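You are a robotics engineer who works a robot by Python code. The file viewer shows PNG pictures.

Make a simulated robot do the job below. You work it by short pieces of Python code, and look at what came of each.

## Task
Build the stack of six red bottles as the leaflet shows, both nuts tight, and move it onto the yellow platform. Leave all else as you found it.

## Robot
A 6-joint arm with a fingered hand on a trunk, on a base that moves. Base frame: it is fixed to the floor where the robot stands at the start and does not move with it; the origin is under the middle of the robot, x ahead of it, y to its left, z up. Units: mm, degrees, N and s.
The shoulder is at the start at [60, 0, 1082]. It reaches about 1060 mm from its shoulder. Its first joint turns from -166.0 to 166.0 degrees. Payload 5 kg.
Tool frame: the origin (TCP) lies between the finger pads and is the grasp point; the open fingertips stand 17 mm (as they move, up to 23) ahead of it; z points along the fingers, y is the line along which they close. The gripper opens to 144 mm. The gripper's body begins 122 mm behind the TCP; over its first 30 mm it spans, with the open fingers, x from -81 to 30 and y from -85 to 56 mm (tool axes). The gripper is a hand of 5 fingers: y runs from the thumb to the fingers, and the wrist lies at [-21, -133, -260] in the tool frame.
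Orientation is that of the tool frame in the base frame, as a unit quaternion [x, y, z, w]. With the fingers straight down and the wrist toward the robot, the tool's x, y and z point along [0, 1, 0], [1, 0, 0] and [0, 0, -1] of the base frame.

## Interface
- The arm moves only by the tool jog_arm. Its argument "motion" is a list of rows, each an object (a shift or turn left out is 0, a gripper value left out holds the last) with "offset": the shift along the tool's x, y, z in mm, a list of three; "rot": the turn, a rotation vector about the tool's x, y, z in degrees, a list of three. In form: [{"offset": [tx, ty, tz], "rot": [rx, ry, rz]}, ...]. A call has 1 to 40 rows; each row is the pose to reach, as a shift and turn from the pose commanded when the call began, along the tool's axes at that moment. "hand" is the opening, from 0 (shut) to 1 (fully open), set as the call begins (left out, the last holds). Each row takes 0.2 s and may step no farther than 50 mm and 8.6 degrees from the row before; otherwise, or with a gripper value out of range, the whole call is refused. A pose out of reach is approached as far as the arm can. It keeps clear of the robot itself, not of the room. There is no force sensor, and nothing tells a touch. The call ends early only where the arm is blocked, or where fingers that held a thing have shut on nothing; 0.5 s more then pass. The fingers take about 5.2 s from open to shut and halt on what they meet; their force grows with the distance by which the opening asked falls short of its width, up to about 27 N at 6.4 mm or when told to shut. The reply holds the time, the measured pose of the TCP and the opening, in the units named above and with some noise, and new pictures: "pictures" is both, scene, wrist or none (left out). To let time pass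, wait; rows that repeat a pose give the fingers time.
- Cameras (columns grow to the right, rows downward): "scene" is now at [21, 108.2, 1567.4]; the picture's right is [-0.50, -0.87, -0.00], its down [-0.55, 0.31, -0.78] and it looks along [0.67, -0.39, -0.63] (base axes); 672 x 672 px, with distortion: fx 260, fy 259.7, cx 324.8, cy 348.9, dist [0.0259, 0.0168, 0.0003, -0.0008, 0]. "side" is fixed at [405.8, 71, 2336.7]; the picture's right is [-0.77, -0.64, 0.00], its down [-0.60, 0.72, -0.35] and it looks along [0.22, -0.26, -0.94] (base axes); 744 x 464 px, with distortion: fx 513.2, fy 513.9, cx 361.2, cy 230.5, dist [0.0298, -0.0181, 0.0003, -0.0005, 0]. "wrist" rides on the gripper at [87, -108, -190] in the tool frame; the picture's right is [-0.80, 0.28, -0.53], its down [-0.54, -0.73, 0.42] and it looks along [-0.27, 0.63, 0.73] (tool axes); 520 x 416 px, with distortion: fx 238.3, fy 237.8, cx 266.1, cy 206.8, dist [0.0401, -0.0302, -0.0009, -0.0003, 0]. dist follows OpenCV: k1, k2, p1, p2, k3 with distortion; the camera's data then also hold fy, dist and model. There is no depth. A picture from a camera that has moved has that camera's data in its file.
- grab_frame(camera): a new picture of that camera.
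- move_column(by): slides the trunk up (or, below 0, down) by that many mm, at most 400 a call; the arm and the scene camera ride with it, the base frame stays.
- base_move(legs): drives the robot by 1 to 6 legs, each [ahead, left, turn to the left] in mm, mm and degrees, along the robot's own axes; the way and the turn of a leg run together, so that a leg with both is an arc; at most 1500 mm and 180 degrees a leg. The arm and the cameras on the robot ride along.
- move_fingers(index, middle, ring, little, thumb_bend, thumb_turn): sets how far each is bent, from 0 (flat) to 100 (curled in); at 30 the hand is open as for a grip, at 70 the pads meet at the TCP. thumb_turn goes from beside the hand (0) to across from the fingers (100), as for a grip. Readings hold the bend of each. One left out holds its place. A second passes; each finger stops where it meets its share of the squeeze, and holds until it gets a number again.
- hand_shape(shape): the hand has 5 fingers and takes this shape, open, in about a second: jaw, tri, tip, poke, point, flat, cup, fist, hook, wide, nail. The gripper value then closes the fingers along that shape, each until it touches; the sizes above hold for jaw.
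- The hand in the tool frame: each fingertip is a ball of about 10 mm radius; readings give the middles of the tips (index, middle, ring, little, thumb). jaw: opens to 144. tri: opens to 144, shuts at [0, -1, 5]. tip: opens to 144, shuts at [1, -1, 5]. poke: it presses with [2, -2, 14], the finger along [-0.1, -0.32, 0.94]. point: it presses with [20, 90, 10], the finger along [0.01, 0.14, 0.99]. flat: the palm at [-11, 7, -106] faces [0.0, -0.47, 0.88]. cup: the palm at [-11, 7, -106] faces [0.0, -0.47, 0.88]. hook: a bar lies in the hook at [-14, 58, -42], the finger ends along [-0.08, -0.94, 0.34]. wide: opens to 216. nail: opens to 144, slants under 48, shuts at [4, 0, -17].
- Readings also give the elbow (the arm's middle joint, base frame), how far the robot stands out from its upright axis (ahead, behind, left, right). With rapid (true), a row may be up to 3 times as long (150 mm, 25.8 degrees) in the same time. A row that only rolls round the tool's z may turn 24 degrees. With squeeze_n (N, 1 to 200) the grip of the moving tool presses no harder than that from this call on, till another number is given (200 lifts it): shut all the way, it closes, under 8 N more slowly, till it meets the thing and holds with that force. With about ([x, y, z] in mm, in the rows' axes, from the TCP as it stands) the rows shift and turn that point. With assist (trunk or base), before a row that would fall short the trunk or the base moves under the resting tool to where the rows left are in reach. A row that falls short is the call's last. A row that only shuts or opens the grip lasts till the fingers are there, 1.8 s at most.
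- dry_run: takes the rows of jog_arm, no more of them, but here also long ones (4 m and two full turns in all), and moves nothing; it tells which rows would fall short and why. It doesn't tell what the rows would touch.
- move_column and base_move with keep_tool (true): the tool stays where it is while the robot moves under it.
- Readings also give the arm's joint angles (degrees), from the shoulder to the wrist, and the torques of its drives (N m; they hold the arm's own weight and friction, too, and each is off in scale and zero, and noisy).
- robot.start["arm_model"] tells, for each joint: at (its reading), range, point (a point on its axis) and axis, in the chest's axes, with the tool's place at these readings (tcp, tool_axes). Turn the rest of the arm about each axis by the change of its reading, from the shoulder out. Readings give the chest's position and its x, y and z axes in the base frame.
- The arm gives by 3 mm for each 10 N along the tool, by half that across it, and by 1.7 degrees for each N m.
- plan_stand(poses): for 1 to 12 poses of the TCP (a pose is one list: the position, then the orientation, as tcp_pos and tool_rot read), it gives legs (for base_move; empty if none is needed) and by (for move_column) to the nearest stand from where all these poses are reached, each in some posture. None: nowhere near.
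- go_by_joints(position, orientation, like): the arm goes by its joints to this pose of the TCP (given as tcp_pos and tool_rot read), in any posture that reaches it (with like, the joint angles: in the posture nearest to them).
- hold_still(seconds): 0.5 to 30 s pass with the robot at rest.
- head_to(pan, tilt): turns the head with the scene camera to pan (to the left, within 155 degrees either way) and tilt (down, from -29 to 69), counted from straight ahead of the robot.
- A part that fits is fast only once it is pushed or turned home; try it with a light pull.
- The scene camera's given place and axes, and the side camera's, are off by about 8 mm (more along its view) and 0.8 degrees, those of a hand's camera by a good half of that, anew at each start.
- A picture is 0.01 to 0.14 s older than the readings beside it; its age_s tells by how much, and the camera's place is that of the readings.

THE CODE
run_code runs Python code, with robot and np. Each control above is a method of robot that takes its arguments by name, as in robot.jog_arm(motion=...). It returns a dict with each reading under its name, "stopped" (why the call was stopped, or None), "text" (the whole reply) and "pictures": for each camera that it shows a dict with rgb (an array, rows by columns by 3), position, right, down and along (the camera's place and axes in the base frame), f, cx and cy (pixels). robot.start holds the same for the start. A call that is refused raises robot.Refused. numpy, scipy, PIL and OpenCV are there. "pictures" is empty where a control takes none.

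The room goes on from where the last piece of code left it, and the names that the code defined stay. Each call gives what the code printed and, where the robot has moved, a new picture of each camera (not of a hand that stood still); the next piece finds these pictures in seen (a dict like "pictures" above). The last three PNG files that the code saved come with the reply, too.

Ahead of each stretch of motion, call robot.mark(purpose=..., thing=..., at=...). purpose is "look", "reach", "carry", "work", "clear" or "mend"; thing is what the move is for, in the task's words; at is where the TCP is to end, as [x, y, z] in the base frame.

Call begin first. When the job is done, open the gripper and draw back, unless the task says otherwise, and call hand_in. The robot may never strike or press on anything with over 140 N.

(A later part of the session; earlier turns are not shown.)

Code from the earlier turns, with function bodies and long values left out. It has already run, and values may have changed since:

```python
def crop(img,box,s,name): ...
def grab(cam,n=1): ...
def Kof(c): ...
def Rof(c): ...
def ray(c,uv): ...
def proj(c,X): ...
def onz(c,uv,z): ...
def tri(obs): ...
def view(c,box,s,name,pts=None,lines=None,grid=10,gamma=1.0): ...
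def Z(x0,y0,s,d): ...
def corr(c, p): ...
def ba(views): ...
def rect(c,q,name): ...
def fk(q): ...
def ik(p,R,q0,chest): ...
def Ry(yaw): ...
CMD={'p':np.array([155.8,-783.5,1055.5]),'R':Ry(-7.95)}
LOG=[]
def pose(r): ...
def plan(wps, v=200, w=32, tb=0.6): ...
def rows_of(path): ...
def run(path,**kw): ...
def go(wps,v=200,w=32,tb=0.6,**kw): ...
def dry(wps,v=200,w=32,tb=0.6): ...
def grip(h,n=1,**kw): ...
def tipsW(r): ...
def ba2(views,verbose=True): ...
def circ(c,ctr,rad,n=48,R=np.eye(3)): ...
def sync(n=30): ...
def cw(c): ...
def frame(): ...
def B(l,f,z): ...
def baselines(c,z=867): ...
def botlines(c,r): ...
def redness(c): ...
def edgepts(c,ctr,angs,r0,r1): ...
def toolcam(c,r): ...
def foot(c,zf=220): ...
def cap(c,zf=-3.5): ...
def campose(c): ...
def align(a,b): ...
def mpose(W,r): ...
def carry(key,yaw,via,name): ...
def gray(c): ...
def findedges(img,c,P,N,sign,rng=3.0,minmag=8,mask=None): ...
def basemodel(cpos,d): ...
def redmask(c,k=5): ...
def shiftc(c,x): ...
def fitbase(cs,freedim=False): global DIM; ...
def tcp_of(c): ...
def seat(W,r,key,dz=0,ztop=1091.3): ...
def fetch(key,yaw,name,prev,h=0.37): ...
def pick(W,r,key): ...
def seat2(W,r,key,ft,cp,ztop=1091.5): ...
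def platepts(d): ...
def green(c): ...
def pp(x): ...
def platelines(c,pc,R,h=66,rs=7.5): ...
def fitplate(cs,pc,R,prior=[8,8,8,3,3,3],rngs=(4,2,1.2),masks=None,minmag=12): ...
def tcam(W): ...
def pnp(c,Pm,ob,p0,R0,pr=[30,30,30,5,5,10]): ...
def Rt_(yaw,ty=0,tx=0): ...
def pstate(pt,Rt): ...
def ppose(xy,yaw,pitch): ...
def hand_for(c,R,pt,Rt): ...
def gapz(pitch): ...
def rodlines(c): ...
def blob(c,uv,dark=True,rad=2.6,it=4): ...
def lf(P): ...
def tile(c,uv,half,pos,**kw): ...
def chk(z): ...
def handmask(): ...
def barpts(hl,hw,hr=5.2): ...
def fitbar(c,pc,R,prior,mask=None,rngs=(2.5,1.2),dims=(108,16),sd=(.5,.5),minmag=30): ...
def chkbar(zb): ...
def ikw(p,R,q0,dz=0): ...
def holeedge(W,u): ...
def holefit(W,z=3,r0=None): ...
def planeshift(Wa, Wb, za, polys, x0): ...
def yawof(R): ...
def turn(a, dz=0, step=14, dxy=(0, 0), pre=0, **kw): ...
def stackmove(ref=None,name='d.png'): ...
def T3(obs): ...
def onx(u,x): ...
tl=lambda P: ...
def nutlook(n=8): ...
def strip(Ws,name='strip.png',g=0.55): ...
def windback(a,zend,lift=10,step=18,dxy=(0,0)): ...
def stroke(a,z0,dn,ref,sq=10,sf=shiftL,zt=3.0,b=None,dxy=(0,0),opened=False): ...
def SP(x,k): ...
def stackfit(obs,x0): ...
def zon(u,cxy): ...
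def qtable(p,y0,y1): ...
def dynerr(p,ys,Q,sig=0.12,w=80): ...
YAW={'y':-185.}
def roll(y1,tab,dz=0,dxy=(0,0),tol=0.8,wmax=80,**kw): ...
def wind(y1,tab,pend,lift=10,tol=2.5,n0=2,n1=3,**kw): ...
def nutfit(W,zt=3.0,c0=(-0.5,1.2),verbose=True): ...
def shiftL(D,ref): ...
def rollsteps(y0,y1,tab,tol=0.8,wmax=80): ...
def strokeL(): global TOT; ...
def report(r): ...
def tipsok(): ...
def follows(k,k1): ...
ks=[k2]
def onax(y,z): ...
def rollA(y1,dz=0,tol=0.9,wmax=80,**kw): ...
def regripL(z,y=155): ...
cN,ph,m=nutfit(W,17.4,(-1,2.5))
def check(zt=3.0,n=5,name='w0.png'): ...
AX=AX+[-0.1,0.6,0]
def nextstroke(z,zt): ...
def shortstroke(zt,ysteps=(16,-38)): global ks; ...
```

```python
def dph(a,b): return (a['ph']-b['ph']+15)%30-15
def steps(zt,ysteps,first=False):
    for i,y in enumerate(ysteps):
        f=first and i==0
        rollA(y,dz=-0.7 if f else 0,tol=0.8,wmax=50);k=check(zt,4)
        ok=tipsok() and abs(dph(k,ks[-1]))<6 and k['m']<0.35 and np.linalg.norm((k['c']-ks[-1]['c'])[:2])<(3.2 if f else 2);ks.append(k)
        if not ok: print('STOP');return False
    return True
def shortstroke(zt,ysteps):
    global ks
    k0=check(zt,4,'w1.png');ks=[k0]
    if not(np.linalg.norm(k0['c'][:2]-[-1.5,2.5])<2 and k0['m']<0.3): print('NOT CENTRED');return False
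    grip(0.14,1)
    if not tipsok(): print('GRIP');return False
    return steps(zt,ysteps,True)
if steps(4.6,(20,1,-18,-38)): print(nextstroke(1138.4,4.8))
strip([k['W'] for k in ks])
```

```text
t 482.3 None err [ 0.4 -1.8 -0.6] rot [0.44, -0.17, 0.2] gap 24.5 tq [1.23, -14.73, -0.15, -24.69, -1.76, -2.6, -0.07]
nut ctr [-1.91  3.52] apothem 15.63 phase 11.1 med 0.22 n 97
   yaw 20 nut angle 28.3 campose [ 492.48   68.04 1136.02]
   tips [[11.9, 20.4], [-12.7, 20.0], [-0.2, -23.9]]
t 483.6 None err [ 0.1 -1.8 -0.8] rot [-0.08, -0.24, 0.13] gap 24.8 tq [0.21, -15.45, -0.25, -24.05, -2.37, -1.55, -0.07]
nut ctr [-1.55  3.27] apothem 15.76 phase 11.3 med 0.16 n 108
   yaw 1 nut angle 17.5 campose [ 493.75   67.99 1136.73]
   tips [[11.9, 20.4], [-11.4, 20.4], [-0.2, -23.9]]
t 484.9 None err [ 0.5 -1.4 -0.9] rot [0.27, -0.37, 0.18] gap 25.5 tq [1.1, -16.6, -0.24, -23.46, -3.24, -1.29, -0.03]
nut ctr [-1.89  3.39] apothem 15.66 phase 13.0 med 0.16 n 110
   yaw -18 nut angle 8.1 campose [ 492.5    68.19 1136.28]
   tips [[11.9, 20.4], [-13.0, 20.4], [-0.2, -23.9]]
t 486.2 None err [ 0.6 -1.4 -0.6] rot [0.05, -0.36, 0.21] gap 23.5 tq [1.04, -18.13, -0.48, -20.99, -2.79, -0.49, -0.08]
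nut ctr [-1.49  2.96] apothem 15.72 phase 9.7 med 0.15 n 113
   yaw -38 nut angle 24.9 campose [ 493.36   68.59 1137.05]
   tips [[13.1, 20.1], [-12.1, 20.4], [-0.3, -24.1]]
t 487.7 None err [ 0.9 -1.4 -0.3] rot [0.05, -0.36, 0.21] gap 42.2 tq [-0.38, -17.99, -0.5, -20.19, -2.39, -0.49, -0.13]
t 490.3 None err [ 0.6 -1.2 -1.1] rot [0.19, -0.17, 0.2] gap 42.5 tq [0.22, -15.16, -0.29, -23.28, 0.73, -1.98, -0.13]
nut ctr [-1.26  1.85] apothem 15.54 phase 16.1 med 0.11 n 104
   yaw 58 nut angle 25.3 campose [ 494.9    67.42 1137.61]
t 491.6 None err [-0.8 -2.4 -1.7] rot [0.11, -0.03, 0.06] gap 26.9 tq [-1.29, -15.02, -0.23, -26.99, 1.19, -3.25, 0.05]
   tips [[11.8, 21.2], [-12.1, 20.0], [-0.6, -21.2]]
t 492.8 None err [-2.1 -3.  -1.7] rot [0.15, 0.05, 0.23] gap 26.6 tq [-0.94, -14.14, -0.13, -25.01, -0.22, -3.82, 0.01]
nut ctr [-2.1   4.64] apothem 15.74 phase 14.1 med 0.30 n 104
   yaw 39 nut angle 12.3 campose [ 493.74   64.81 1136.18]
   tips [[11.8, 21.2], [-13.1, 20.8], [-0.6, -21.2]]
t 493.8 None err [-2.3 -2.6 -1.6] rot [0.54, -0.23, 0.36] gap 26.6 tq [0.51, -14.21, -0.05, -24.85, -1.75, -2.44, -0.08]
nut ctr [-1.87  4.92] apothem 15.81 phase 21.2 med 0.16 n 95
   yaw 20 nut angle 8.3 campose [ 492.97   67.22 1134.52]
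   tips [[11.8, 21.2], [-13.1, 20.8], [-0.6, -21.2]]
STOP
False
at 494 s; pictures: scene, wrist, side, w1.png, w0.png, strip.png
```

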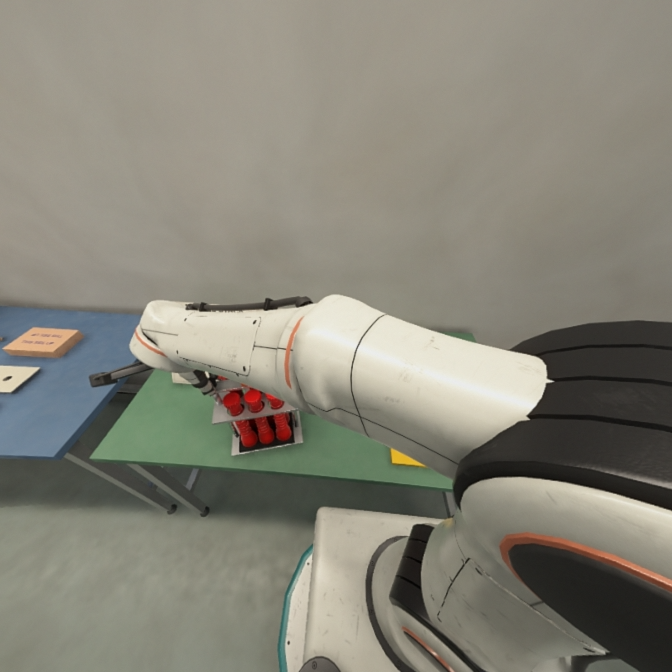

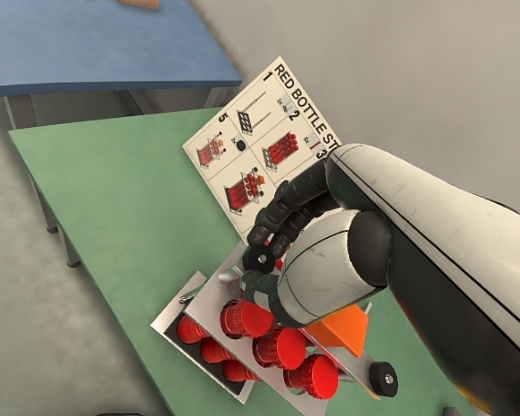

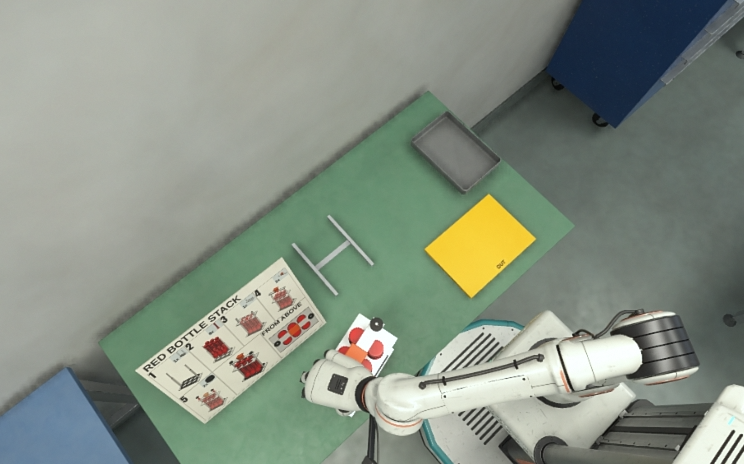

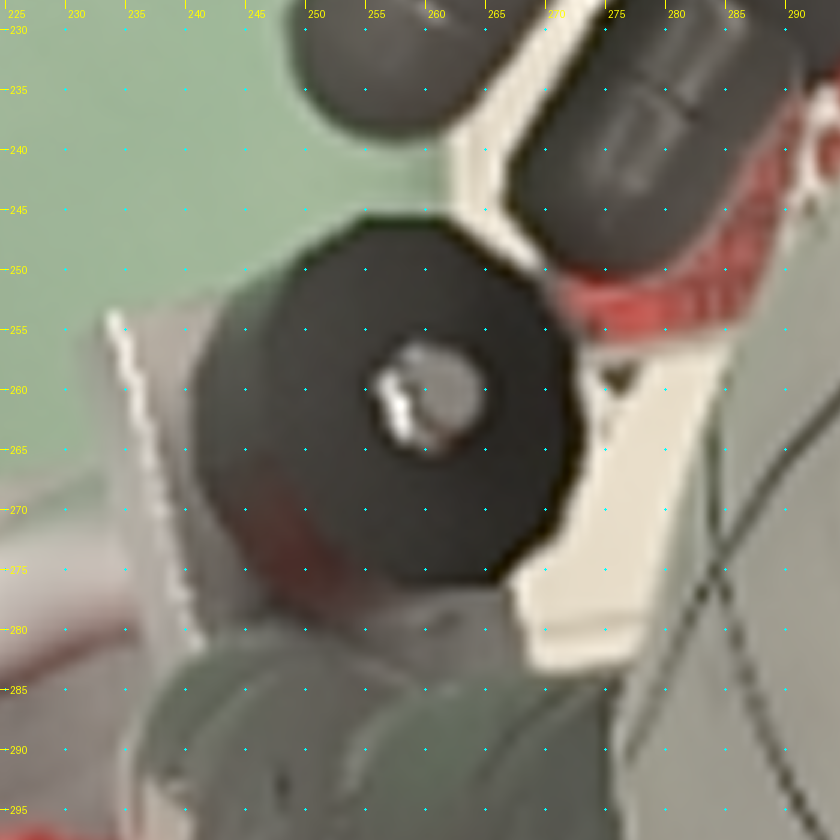

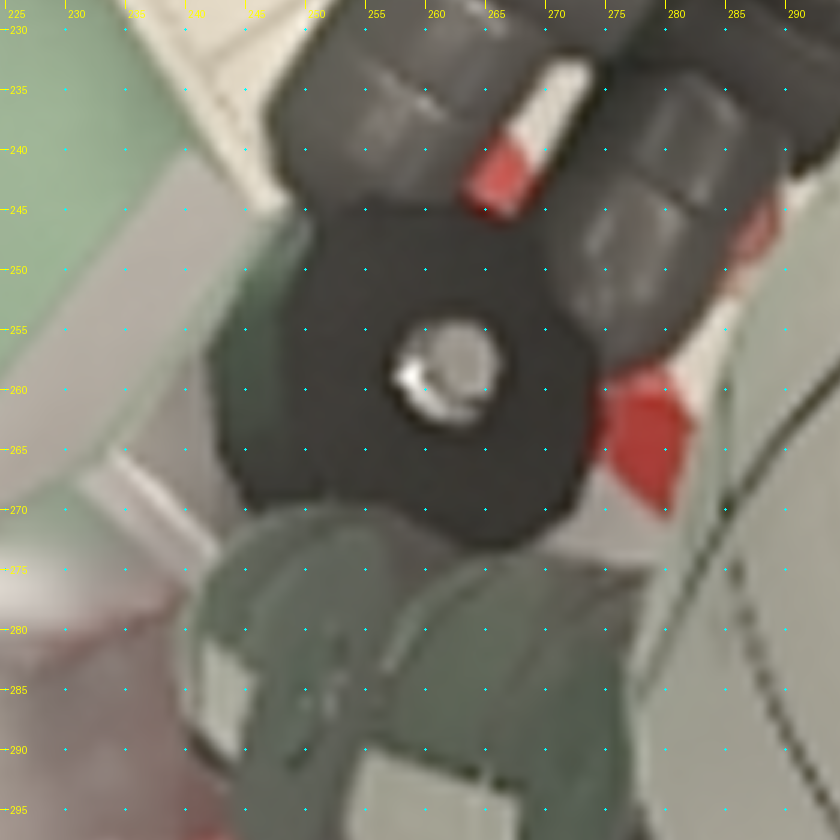

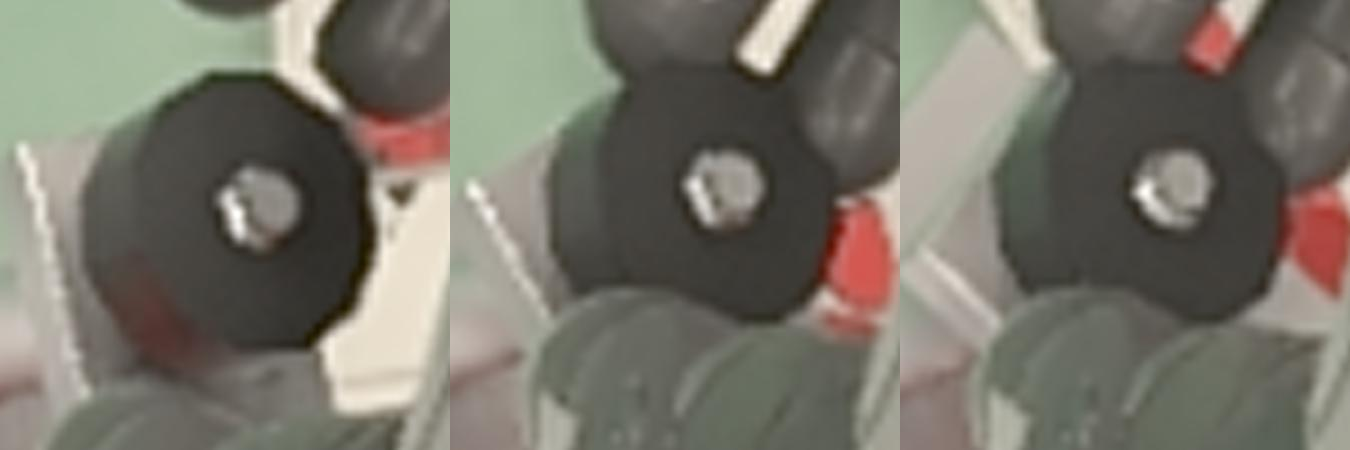

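```python
rollA(6,wmax=40);k=check(4.8,6);ks.append(k);print(tipsok());strip([k['W'] for k in ks])
```

```text
t 494.7 None err [-0.8  0.8 -1.3] rot [0.09, -0.08, 0.32] gap 26.4 tq [1.65, -15.86, -0.43, -24.46, -2.65, -1.8, -0.07]
nut ctr [-1.76  4.87] apothem 15.77 phase 20.6 med 0.12 n 111
   yaw 6 nut angle 21.8 campose [ 493.17   68.08 1136.5 ]
   tips [[11.8, 21.2], [-13.1, 20.8], [-0.6, -21.2]]
True
at 495 s; pictures: scene, wrist, side, w0.png, strip.png
```

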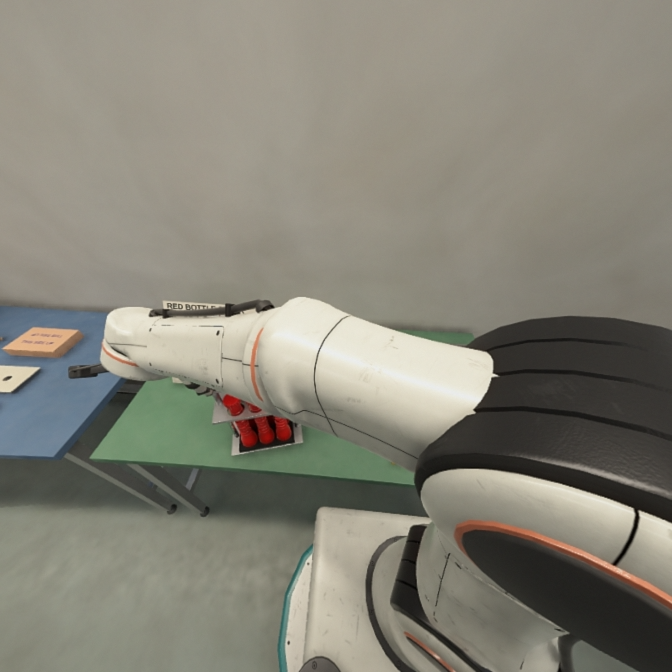

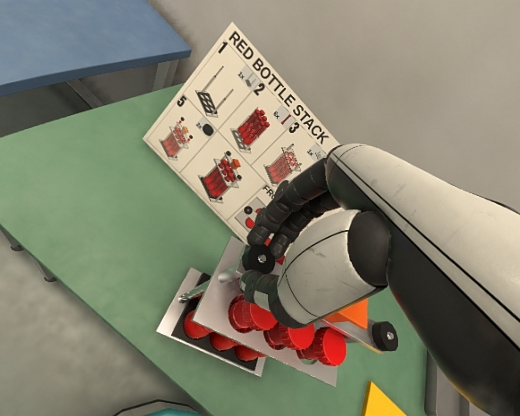

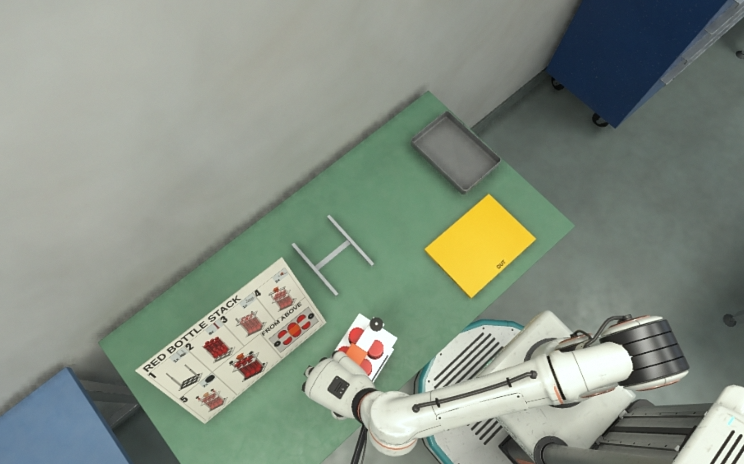

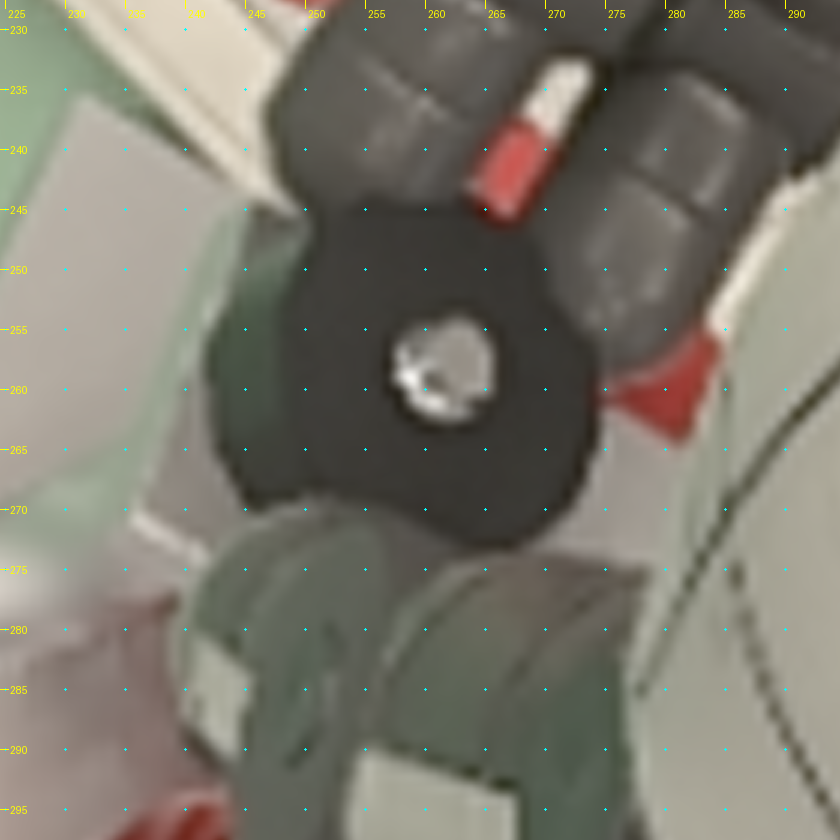

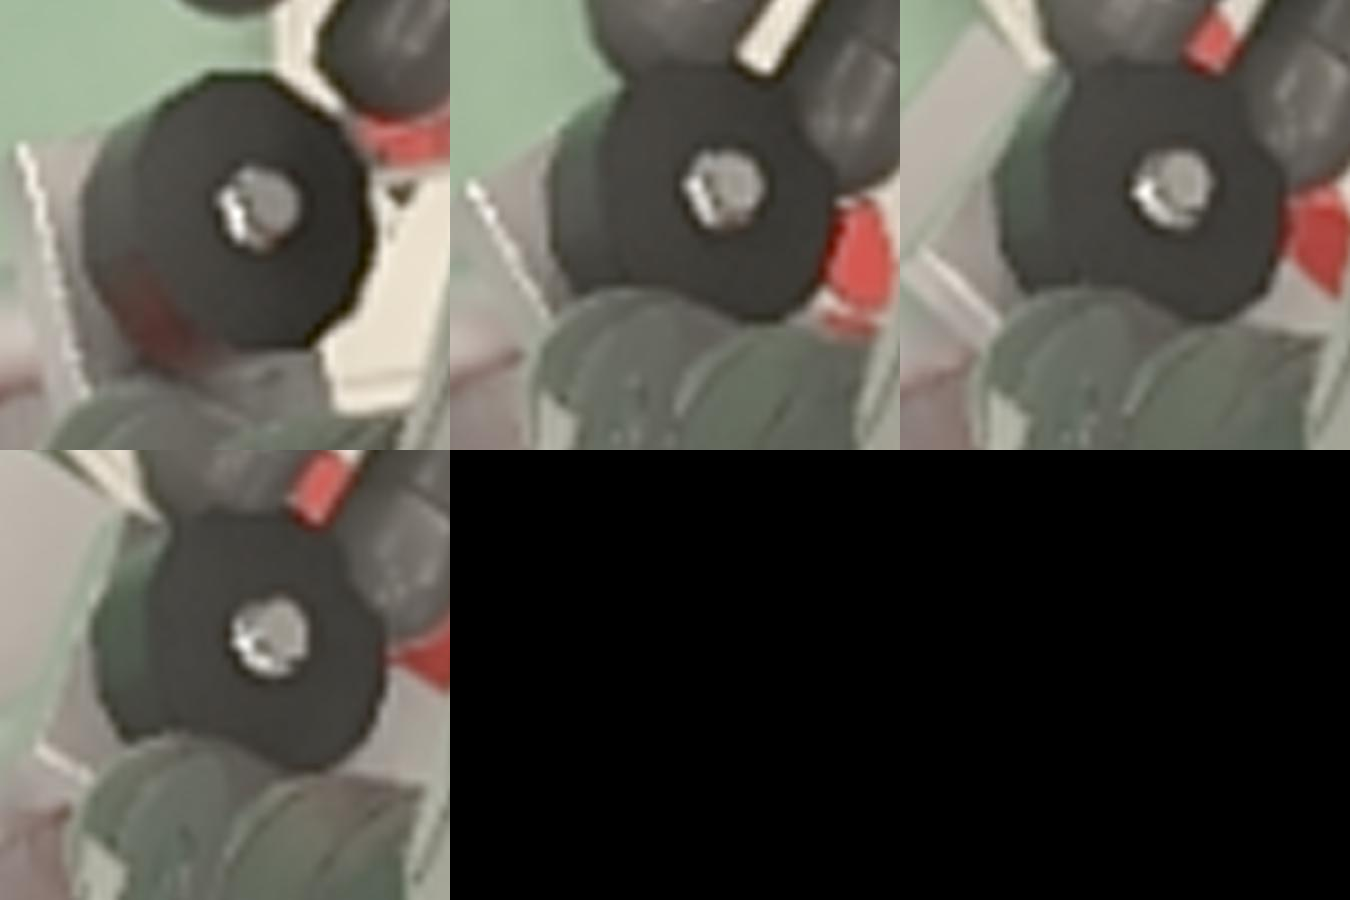

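```python
AX=AX+[-0.3,0,0]
if steps(4.8,(-15,-36)): print(nextstroke(1138.3,5.0))
strip([k['W'] for k in ks])
```

```text
t 495.7 None err [-0.7 -0.4 -0.6] rot [0.37, -0.29, 0.3] gap 26.2 tq [2.22, -16.41, -0.1, -21.43, -3.31, -0.39, -0.14]
nut ctr [-1.52  4.79] apothem 15.77 phase 16.9 med 0.15 n 118
   yaw -15 nut angle 9.1 campose [ 493.1    69.01 1135.73]
   tips [[11.8, 21.2], [-13.1, 20.8], [-0.6, -21.2]]
t 496.8 None err [-0.6  0.9 -0.1] rot [0.16, -0.31, 0.51] gap 26.2 tq [2.3, -18.05, -0.26, -19.32, -3.19, 0.73, -0.23]
nut ctr [-1.26  4.86] apothem 15.75 phase 16.8 med 0.15 n 115
   yaw -36 nut angle 30.0 campose [ 492.97   69.59 1136.04]
   tips [[11.8, 21.2], [-13.1, 20.8], [-0.6, -21.2]]
t 498.3 None err [-0.6 -2.4 -1.5] rot [-0.1, -0.31, 0.41] gap 43.0 tq [-0.1, -17.63, -0.19, -20.55, -2.41, -0.52, -0.06]
t 501.0 None err [ 0.9  0.  -1.5] rot [-0.09, -0.33, 0.06] gap 43.4 tq [0.05, -15.12, -0.23, -22.99, 0.64, -1.97, -0.05]
nut ctr [-1.45  3.05] apothem 15.57 phase 20.7 med 0.11 n 103
   yaw 58 nut angle 29.9 campose [ 495.91   66.9  1137.29]
t 502.5 None err [ 0.5 -0.4 -1.4] rot [-0.09, -0.33, 0.06] gap 23.6 tq [-0.8, -14.48, -0.45, -24.77, 0.69, -2.23, 0.04]
   tips [[12.7, 20.2], [-12.8, 19.6], [0.0, -22.2]]
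t 503.8 None err [ 0.5  0.  -0.5] rot [0.21, -0.35, 0.07] gap 23.6 tq [-0.48, -14.14, -0.41, -24.79, -0.34, -2.87, -0.03]
nut ctr [-1.31  3.3 ] apothem 15.65 phase 23.3 med 0.18 n 99
   yaw 39 nut angle 21.5 campose [ 494.63   65.73 1137.3 ]
   tips [[12.4, 21.1], [-11.7, 20.3], [0.2, -23.3]]
t 505.1 None err [-0.2 -0.6 -0.8] rot [0.03, -0.16, 0.11] gap 23.7 tq [-0.54, -14.28, -0.42, -23.46, -1.29, -2.02, -0.14]
nut ctr [-1.38  3.8 ] apothem 15.48 phase 23.6 med 0.21 n 87
   yaw 20 nut angle 10.7 campose [ 494.38   68.28 1136.01]
   tips [[12.4, 21.1], [-12.5, 21.0], [0.2, -23.3]]
t 507.1 None err [-0.3 -0.4 -1.1] rot [0.08, -0.4, 0.13] gap 23.7 tq [-1.02, -15.19, -0.11, -22.28, -1.62, -1.4, -0.11]
nut ctr [-1.12  3.82] apothem 15.61 phase 23.5 med 0.15 n 105
   yaw 1 nut angle 29.6 campose [ 493.1   67.8 1136.6]
   tips [[13.1, 21.8], [-12.3, 19.8], [0.2, -23.3]]
t 508.4 None err [ 0.1 -0.3 -1.1] rot [0.16, -0.03, 0.34] gap 23.6 tq [0.21, -16.3, -0.52, -19.04, -2.3, 0.4, -0.2]
nut ctr [-0.81  3.36] apothem 15.62 phase 21.2 med 0.17 n 109
   yaw -18 nut angle 16.3 campose [ 494.86   68.38 1137.25]
   tips [[11.7, 21.1], [-12.9, 20.0], [1.4, -23.2]]
t 509.7 None err [-1.8  1.4  0.4] rot [-0.11, -0.31, 0.31] gap 23.2 tq [1.34, -17.31, -0.32, -18.08, -2.35, 0.97, -0.27]
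nut ctr [-0.69  3.61] apothem 15.57 phase 21.5 med 0.13 n 115
   yaw -38 nut angle 6.6 campose [ 492.87   68.7  1136.44]
   tips [[11.7, 21.1], [-12.9, 20.0], [0.4, -24.2]]
True
at 510 s; pictures: scene, wrist, side, w1.png, w0.png, strip.png
```

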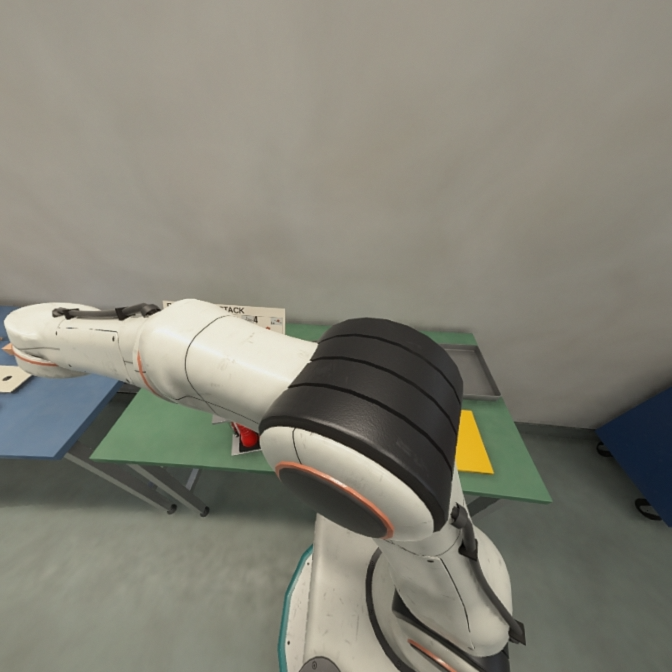

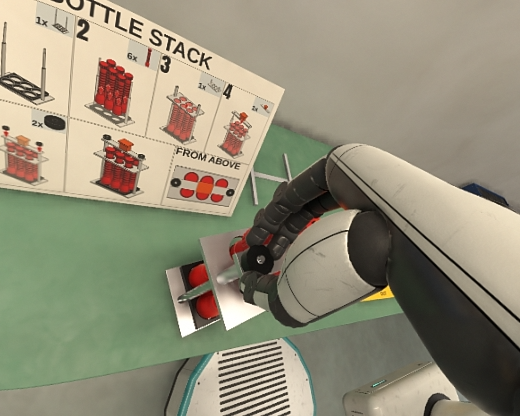

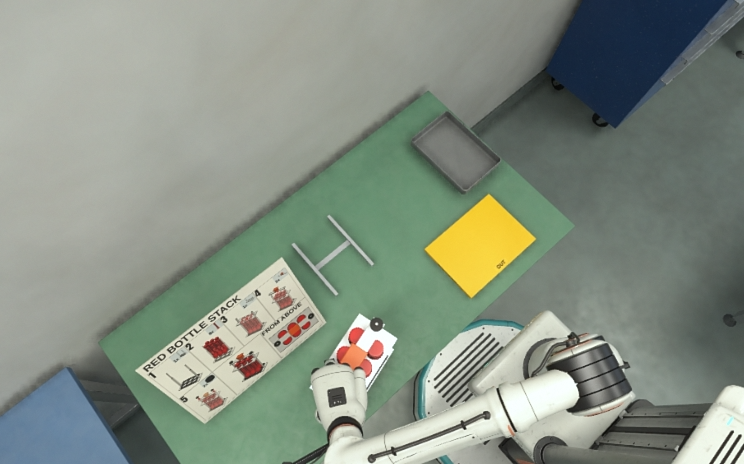

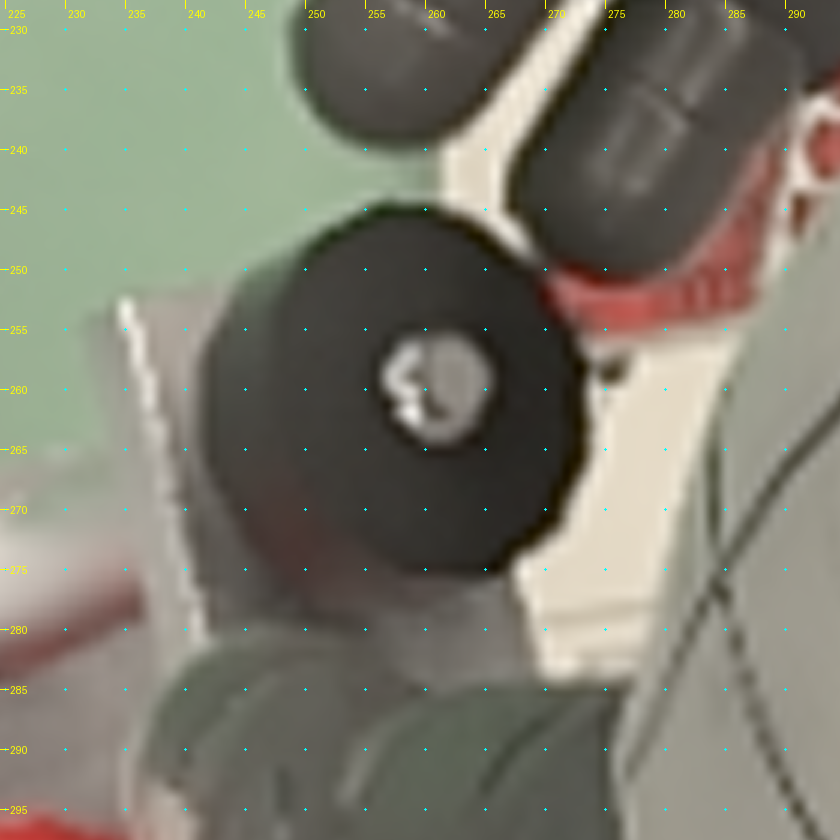

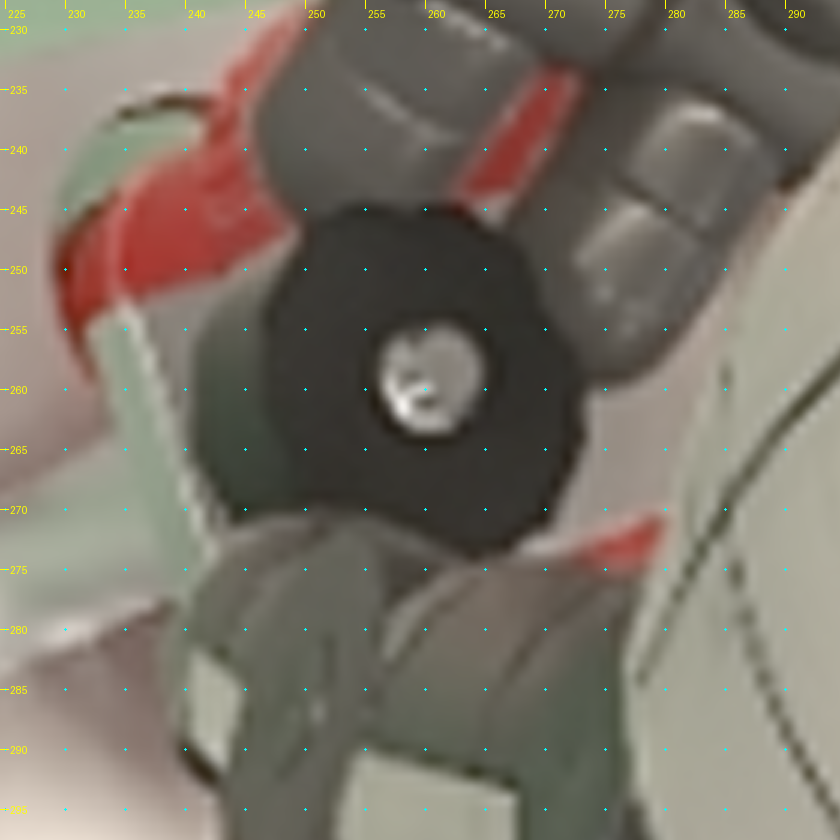

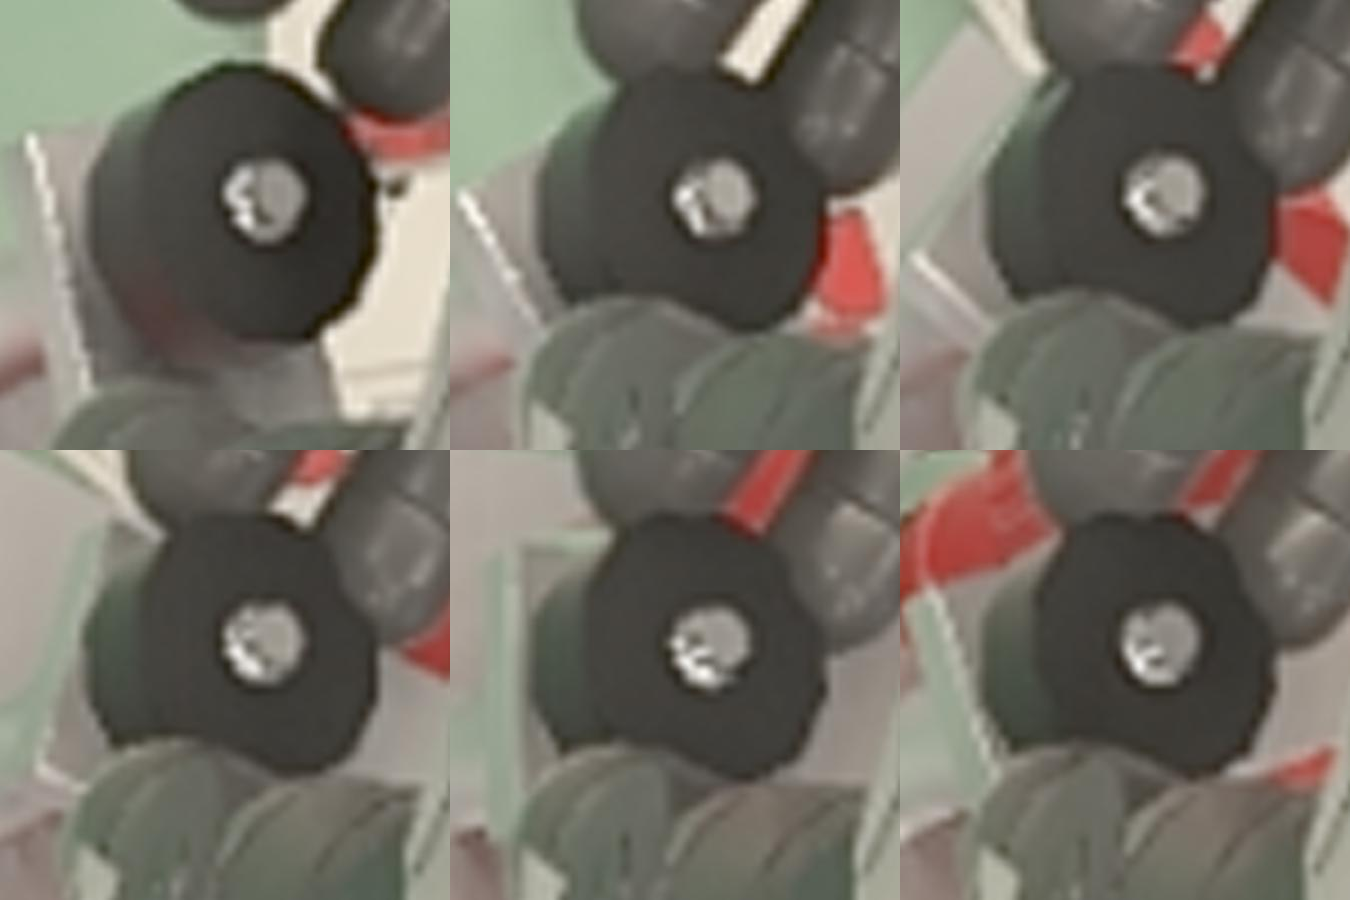

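```python
import inspect
robot.mark(purpose='work',thing='left nut',at=[494,69,1138])
print(nextstroke(1138.3,5.0))
```

```text
t 511.2 None err [-0.2 -1.   0.3] rot [-0.05, -0.15, 0.31] gap 42.5 tq [-0.02, -17.86, -0.01, -20.46, -2.4, -0.57, -0.07]
t 513.8 None err [ 1.3 -1.1 -1.4] rot [0.11, -0.03, 0.06] gap 42.7 tq [0.1, -14.98, -0.36, -22.97, 0.65, -2.04, -0.09]
nut ctr [-1.7   2.61] apothem 15.54 phase 24.5 med 0.09 n 112
   yaw 58 nut angle 3.7 campose [ 493.76   68.02 1138.05]
t 515.3 None err [-0.7 -0.7 -1. ] rot [0.25, 0.05, 0.09] gap 24.2 tq [0.32, -15.57, -0.13, -26.04, 0.78, -2.78, -0.1]
   tips [[12.4, 20.8], [-13.2, 19.4], [0.5, -22.4]]
t 516.6 None err [-0.1  0.4 -0.6] rot [0.26, -0.25, 0.43] gap 24.9 tq [0.47, -13.88, -0.25, -23.76, -0.77, -2.83, -0.14]
nut ctr [-2.42  3.74] apothem 15.65 phase 25.9 med 0.19 n 107
   yaw 39 nut angle 24.1 campose [ 494.96   67.86 1136.58]
   tips [[12.3, 20.7], [-11.7, 20.6], [-0.4, -23.8]]
t 517.9 None err [-0.3  0.7 -0.5] rot [0.06, -0.32, 0.36] gap 24.7 tq [2.18, -15.2, -0.16, -23.38, -1.83, -1.46, -0.07]
nut ctr [-2.23  4.  ] apothem 15.71 phase 20.5 med 0.17 n 95
   yaw 20 nut angle 7.7 campose [ 492.72   67.24 1136.38]
   tips [[13.7, 20.0], [-11.7, 20.6], [-2.2, -22.7]]
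t 519.3 None err [0.1 0.3 0. ] rot [0.16, -0.32, 0.62] gap 24.5 tq [1.73, -15.99, -0.05, -21.87, -2.51, -0.33, -0.01]
nut ctr [-2.1   4.02] apothem 15.70 phase 9.9 med 0.17 n 113
   yaw 1 nut angle 16.1 campose [ 492.99   68.59 1136.  ]
   tips [[13.7, 20.0], [-13.5, 21.6], [-2.2, -22.7]]
STOP
False
at 519 s; pictures: scene, wrist, side, w1.png, w0.png, strip.png
```

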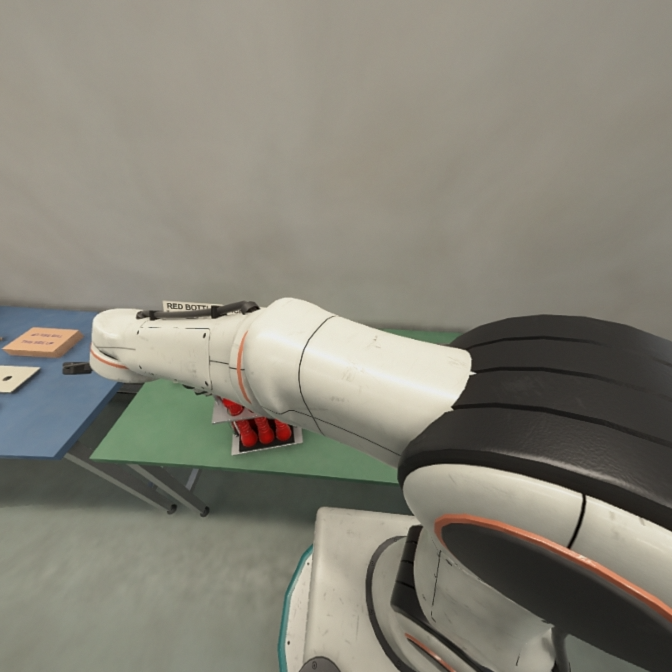

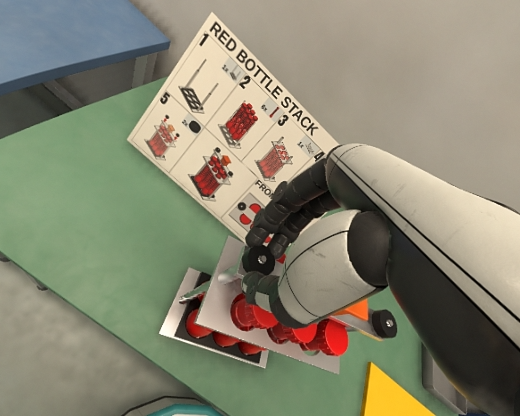

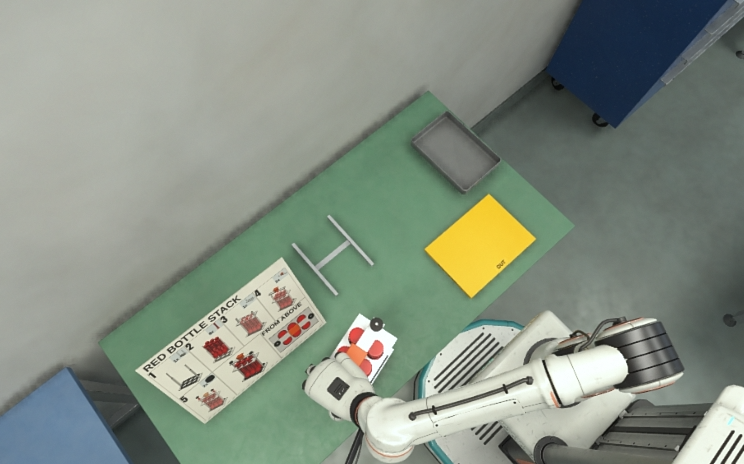

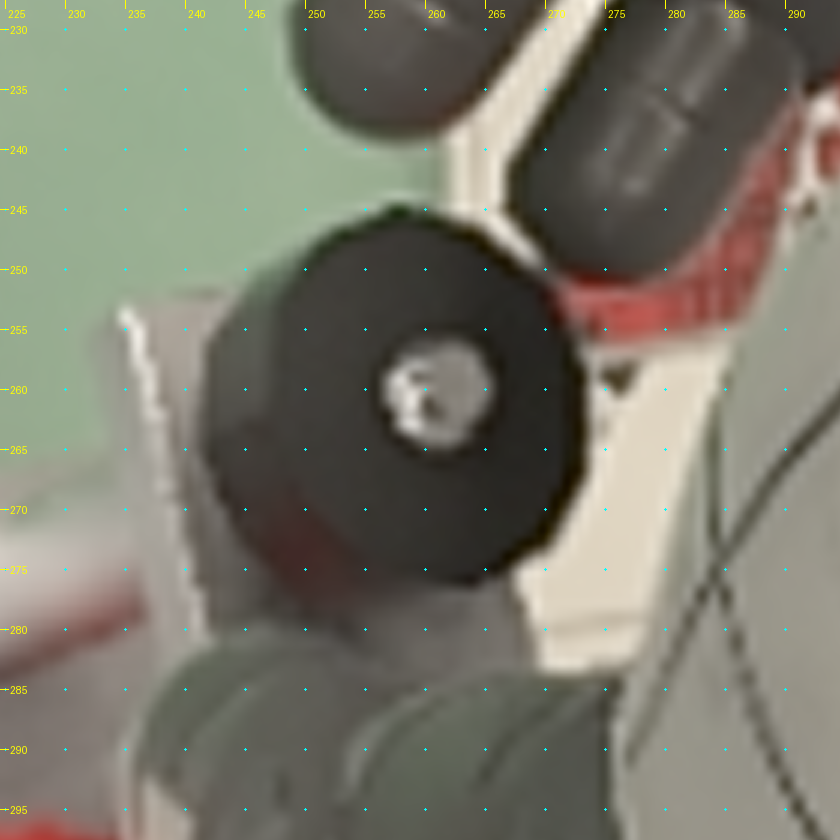

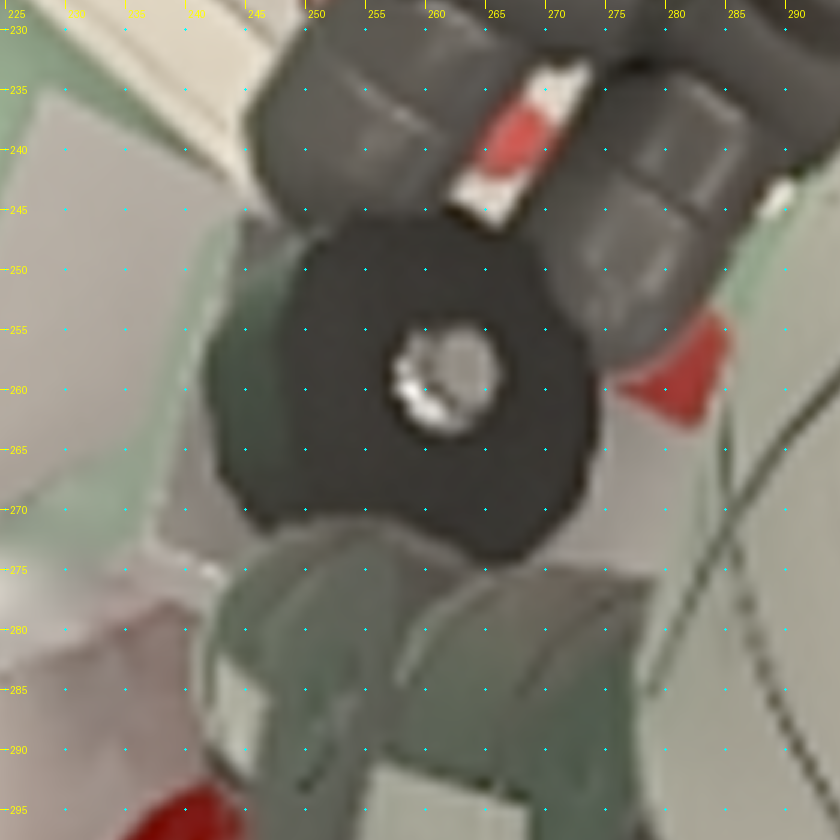

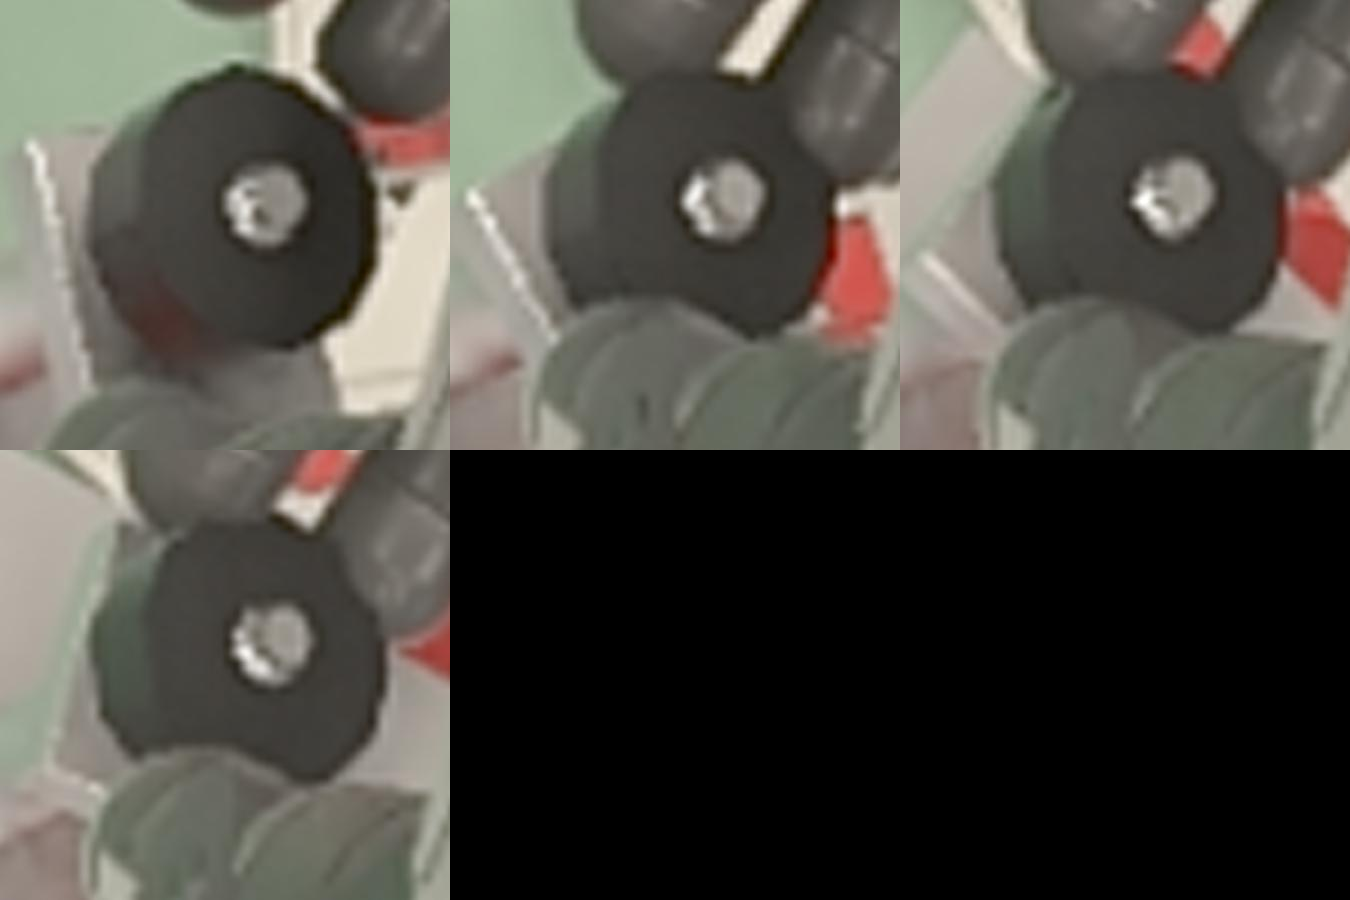

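```python
print(len(LOG), type(LOG[-1]))
def fmt(r):
    t=np.array(r['fingertips']);return (r['time_s'],r['tcp_pos'],r['finger_gap'],t[[0,1,4],:2].tolist(),r['joint torques'][4:],r['joint angles'][6])
for r in LOG[-8:]:
    try: print(fmt(r))
    except Exception as e: print(e, r if not isinstance(r,dict) else r.keys());break
for r in LOG:
    try:
        t=np.array(r['fingertips'])
        if abs(t[4,0])>2.0 and r['shape']=='tri' and r['finger_gap']<30: print('  ',fmt(r))
    except Exception as e: pass
```

```text
127 <class 'tuple'>
tuple indices must be integers or slices, not str (array([ 493.92,   68.75, 1137.6 ]), array([[ 0.31,  0.95,  0.  ],
       [ 0.95, -0.31,  0.  ],
       [ 0.  ,  0.  , -1.  ]]), {'stopped': None, 'text': "time_s: 508.4\ntcp_pos: [494.0, 68.5, 1136.5]\ntool_rot: [0.807, 0.59, 0.001, -0.001]\nfinger_gap: 23.6\nshape: tri\nbend: [64.0, 65.0, 100.0, 100.0, 63.0, 100.0]\nfingertips: [[11.7, 21.1, 6.8], [-12.9, 20.0, 5.7], [-36.2, -5.9, -93.0], [-51.8, -8.2, -100.1], [1.4, -23.2, 3.6]]\njoint angles: [-67.9, 10.9, 0.0, 100.6, -62.1, 77.4, 72.2]\njoint torques: [0.21, -16.3, -0.52, -19.04, -2.3, 0.4, -0.2]\nelbow: [163.0, -258.6, 1511.9]\njoints allow a turn about the tool's z of: [90.0, -60.0]\ntrunk travel left (down, up): [-581.0, 9.0]\nrobot x, y, heading: [49.6, -341.6, -8.0]\nstands out: [459.0, 319.0, 592.0, 319.0]\nchest position: [49.0, -338.1, 1172.0]\nchest axes: [[0.9904, -0.1383, -0.0002], [0.1383, 0.9904, -0.0019], [0.0005, 0.0019, 1.0]]\nhead pan, tilt: [4.9, 44.9]", 'time_s': 508.4, 'tcp_pos': [494.0, 68.5, 1136.5], 'tool_rot': [0.807, 0.59, 0.001, -0.001], 'finger_gap': 23.6, 'shape': 'tri', 'bend': [64.0, 65.0, 100.0, 100.0, 63.0, 100.0], 'fingertips': [[11.7, 21.1, 6.8], [-12.9, 20.0, 5.7], [-36.2, -5.9, -93.0], [-51.8, -8.2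, -100.1], [1.4, -23.2, 3.6]], 'joint angles': [-67.9, 10.9, 0.0, 100.6, -62.1, 77.4, 72.2], 'joint torques': [0.21, -16.3, -0.52, -19.04, -2.3, 0.4, -0.2], 'elbow': [163.0, -258.6, 1511.9], "joints allow a turn about the tool's z of": [90.0, -60.0], 'trunk travel left (down, up)': [-581.0, 9.0], 'robot x, y, heading': [49.6, -341.6, -8.0], 'stands out': [459.0, 319.0, 592.0, 319.0], 'chest position': [49.0, -338.1, 1172.0], 'chest axes': [[0.9904, -0.1383, -0.0002], [0.1383, 0.9904, -0.0019], [0.0005, 0.0019, 1.0]], 'head pan, tilt': [4.9, 44.9], 'pictures': {}})
at 519 s; pictures: none, as the robot has not moved
```

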